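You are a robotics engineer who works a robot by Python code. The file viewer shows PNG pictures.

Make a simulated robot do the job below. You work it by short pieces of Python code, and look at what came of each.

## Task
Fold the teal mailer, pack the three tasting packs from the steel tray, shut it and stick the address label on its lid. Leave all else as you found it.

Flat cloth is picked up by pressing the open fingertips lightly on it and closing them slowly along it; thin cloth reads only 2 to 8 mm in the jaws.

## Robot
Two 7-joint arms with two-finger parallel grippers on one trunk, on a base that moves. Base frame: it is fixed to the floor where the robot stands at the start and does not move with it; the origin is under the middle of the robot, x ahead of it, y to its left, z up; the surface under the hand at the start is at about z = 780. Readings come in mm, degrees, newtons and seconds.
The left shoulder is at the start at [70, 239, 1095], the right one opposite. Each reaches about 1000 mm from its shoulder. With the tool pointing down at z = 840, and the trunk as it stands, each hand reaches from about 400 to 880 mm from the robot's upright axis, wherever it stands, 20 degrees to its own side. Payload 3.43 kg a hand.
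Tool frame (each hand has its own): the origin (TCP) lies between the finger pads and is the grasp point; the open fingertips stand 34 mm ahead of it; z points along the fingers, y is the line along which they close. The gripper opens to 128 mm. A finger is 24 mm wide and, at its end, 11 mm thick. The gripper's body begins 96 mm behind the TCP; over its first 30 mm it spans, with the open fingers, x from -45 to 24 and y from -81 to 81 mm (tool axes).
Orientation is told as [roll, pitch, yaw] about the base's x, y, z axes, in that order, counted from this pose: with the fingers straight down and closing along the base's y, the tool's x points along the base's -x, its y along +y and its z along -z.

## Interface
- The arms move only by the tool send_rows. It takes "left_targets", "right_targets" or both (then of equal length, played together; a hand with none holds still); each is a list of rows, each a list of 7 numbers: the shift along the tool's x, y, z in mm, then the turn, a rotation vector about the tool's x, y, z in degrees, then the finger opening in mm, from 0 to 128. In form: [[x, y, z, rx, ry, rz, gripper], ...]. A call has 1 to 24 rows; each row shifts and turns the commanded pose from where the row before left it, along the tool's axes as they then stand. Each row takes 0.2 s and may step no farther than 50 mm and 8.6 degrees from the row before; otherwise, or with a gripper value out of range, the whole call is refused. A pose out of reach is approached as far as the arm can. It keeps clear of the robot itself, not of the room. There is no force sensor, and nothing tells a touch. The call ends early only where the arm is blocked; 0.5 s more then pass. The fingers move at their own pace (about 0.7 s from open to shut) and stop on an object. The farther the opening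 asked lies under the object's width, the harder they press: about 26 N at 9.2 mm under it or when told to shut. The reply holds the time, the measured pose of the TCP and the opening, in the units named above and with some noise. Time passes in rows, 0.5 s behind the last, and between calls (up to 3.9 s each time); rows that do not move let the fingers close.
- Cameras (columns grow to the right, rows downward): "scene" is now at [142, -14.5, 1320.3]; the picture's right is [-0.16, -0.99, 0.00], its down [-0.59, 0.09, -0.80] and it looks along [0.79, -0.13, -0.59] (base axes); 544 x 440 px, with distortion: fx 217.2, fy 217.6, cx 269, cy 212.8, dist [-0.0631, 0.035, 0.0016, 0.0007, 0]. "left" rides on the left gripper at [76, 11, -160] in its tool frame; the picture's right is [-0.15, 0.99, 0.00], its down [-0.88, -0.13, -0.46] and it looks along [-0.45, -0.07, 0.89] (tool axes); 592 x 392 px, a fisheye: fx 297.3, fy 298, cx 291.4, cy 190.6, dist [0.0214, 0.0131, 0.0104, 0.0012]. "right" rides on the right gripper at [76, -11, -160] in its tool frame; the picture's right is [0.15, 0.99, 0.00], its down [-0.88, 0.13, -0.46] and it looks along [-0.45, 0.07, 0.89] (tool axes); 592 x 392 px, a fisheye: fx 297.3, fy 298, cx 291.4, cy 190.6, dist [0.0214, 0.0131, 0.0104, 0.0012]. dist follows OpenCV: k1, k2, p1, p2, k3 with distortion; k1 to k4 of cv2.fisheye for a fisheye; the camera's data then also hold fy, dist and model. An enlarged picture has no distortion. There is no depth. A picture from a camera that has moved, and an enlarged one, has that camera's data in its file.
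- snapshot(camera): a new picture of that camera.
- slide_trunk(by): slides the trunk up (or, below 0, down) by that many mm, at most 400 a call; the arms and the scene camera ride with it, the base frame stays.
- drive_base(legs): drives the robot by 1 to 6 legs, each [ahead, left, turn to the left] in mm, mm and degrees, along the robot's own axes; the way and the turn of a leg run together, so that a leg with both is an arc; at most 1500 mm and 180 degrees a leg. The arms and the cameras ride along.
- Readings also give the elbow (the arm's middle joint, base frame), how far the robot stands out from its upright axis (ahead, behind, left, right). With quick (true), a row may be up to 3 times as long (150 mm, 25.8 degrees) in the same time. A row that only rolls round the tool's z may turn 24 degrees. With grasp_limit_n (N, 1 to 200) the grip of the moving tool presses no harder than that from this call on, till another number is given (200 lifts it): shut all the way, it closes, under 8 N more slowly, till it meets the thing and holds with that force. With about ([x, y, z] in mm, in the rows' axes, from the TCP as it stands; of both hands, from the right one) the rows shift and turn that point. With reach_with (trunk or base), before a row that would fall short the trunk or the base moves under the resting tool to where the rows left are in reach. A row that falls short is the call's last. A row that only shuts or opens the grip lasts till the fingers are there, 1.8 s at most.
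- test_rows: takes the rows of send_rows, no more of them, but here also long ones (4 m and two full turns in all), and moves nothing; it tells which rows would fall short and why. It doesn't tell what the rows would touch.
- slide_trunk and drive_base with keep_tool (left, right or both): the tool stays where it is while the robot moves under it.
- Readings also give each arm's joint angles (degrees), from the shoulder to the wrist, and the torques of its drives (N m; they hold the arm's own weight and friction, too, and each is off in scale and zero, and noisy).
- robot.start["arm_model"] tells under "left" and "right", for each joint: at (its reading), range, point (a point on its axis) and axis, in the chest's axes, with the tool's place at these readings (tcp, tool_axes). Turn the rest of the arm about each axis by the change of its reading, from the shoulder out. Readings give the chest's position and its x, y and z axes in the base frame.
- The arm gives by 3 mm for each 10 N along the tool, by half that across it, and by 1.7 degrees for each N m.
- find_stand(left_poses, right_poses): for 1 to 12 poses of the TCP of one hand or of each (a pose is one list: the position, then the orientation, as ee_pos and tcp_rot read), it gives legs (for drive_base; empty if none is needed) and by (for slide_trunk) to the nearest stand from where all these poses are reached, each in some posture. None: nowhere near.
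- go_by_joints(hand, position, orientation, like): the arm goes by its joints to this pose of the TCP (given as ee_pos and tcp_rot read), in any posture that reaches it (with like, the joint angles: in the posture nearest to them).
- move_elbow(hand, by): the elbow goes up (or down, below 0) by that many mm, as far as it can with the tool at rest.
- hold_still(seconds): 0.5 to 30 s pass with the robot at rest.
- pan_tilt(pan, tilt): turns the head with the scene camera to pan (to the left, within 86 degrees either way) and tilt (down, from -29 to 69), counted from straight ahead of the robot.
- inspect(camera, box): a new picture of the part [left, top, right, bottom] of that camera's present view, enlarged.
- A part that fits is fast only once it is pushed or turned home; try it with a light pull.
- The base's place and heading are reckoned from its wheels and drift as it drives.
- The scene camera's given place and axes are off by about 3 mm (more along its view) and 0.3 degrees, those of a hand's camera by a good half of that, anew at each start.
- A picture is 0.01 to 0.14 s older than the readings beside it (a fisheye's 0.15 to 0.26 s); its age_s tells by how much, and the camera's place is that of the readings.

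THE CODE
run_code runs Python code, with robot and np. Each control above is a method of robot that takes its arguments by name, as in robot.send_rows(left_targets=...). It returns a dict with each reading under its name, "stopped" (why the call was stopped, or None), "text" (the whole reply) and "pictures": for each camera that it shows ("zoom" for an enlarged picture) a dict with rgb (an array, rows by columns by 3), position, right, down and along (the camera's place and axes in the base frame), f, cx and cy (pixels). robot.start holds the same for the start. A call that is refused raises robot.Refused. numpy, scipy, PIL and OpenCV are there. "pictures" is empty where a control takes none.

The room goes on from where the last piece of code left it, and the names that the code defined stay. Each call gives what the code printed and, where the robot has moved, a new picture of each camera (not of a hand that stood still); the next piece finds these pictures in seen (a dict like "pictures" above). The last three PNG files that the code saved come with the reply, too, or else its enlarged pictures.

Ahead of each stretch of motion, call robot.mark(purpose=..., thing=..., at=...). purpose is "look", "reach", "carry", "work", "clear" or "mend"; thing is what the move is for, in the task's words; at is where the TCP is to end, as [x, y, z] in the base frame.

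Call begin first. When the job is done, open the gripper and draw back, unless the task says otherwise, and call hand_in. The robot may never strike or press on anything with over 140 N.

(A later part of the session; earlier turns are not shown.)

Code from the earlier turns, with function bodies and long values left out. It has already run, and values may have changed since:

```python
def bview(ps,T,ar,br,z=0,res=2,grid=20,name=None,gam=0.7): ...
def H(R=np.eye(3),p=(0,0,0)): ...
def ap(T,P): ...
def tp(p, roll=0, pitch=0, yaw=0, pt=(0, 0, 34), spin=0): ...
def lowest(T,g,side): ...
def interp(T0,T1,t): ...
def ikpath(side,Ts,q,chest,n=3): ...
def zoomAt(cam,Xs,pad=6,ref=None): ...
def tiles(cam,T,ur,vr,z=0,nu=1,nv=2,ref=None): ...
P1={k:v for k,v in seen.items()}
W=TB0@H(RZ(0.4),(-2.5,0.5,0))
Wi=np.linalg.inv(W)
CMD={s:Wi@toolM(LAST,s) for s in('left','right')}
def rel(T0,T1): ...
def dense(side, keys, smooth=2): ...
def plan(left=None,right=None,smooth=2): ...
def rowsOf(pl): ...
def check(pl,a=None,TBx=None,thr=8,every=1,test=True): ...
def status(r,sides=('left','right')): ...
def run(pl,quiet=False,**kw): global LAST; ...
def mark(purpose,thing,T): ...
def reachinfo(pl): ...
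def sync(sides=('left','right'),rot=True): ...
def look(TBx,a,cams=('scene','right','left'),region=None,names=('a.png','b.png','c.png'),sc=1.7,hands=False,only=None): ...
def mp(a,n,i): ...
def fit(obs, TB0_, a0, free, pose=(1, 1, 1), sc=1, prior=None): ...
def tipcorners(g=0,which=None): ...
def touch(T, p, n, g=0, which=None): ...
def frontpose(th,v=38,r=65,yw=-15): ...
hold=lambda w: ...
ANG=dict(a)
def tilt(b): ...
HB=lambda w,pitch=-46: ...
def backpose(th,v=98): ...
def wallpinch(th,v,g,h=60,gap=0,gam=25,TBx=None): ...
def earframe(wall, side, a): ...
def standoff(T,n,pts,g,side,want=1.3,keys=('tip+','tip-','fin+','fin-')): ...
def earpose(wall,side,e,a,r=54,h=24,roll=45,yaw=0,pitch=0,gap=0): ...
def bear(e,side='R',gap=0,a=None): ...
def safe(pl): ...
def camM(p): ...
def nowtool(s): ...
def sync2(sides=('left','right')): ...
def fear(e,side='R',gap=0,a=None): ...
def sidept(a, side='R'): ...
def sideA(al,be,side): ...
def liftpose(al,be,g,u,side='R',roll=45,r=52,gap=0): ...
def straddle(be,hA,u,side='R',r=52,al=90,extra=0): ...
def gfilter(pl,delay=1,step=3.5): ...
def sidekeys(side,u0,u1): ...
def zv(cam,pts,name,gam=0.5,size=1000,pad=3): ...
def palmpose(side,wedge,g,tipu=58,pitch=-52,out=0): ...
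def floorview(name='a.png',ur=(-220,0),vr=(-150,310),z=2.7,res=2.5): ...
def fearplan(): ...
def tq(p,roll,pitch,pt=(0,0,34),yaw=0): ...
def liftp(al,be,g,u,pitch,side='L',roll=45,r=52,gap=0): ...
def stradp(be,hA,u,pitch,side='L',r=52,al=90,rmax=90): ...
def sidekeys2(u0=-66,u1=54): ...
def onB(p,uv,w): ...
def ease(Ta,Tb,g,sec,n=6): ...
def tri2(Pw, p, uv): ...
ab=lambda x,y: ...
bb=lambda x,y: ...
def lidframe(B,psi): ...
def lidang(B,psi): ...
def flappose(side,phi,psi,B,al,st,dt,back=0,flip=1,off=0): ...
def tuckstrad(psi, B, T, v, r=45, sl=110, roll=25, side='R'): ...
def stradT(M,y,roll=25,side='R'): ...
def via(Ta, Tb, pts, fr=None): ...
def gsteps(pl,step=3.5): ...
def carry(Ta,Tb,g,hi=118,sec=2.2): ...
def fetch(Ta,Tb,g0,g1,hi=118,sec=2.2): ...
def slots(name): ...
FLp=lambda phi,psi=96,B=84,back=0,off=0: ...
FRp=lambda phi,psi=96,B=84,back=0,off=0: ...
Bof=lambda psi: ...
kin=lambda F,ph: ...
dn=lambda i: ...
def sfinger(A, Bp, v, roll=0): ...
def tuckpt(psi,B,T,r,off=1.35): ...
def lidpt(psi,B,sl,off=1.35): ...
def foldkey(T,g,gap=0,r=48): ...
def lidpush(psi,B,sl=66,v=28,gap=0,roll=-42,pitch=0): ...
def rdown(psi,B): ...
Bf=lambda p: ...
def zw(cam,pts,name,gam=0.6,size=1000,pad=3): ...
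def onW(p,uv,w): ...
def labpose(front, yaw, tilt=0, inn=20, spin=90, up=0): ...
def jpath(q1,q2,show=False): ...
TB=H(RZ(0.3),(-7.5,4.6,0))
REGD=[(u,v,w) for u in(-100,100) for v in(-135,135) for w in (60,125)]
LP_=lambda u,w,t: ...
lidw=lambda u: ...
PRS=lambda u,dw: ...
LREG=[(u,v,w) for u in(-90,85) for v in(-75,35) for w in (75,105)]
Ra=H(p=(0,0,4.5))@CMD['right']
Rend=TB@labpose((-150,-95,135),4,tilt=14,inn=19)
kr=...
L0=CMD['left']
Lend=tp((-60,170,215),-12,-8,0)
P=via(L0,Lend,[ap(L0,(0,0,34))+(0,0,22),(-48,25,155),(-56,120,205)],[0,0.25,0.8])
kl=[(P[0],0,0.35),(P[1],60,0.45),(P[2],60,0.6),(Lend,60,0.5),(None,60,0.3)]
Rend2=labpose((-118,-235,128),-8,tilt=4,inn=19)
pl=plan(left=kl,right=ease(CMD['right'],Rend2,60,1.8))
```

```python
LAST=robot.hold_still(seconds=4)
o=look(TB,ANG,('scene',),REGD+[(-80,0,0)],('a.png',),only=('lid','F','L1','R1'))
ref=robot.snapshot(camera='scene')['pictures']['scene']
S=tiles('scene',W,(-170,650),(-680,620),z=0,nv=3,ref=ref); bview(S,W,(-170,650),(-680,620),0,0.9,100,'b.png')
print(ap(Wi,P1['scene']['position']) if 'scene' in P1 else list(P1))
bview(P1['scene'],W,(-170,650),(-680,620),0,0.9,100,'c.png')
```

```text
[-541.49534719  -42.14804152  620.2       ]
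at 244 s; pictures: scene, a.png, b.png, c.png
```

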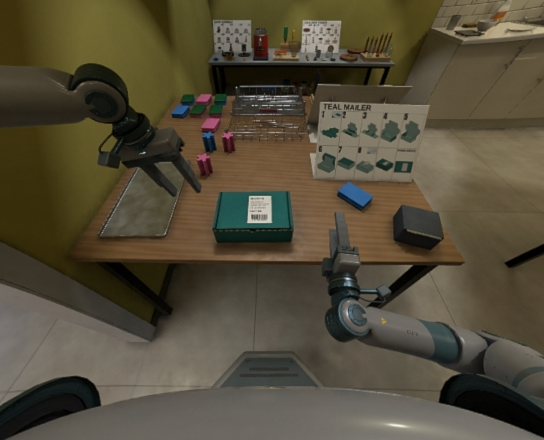

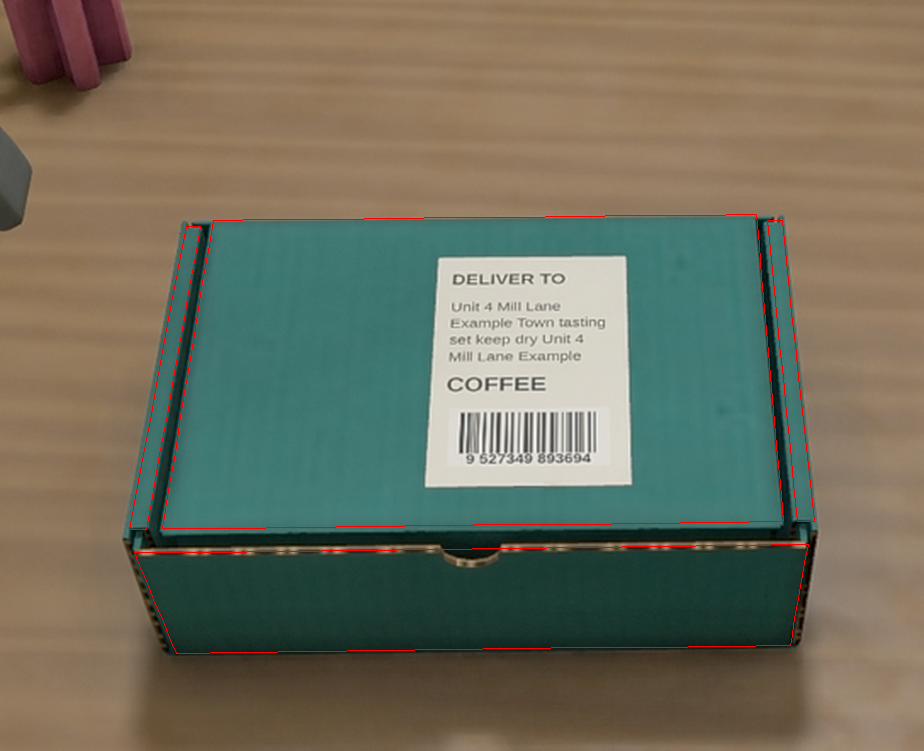

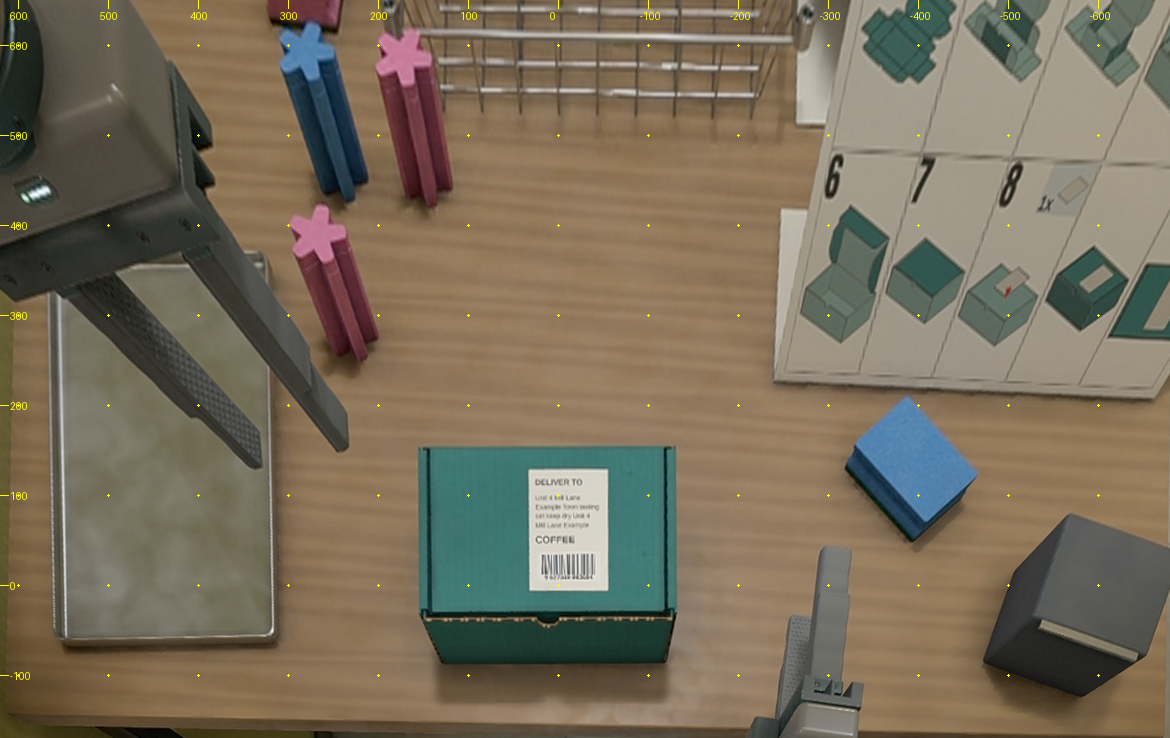

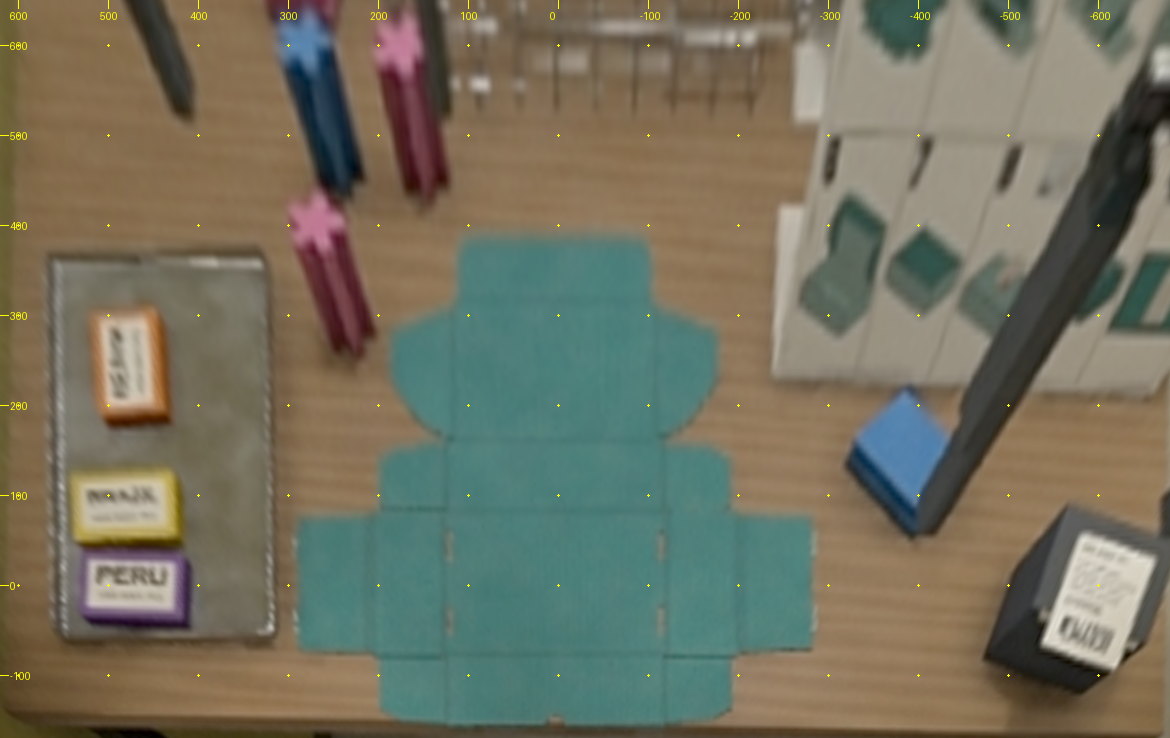

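Request:
hand_in()

```text
Handed in.
```

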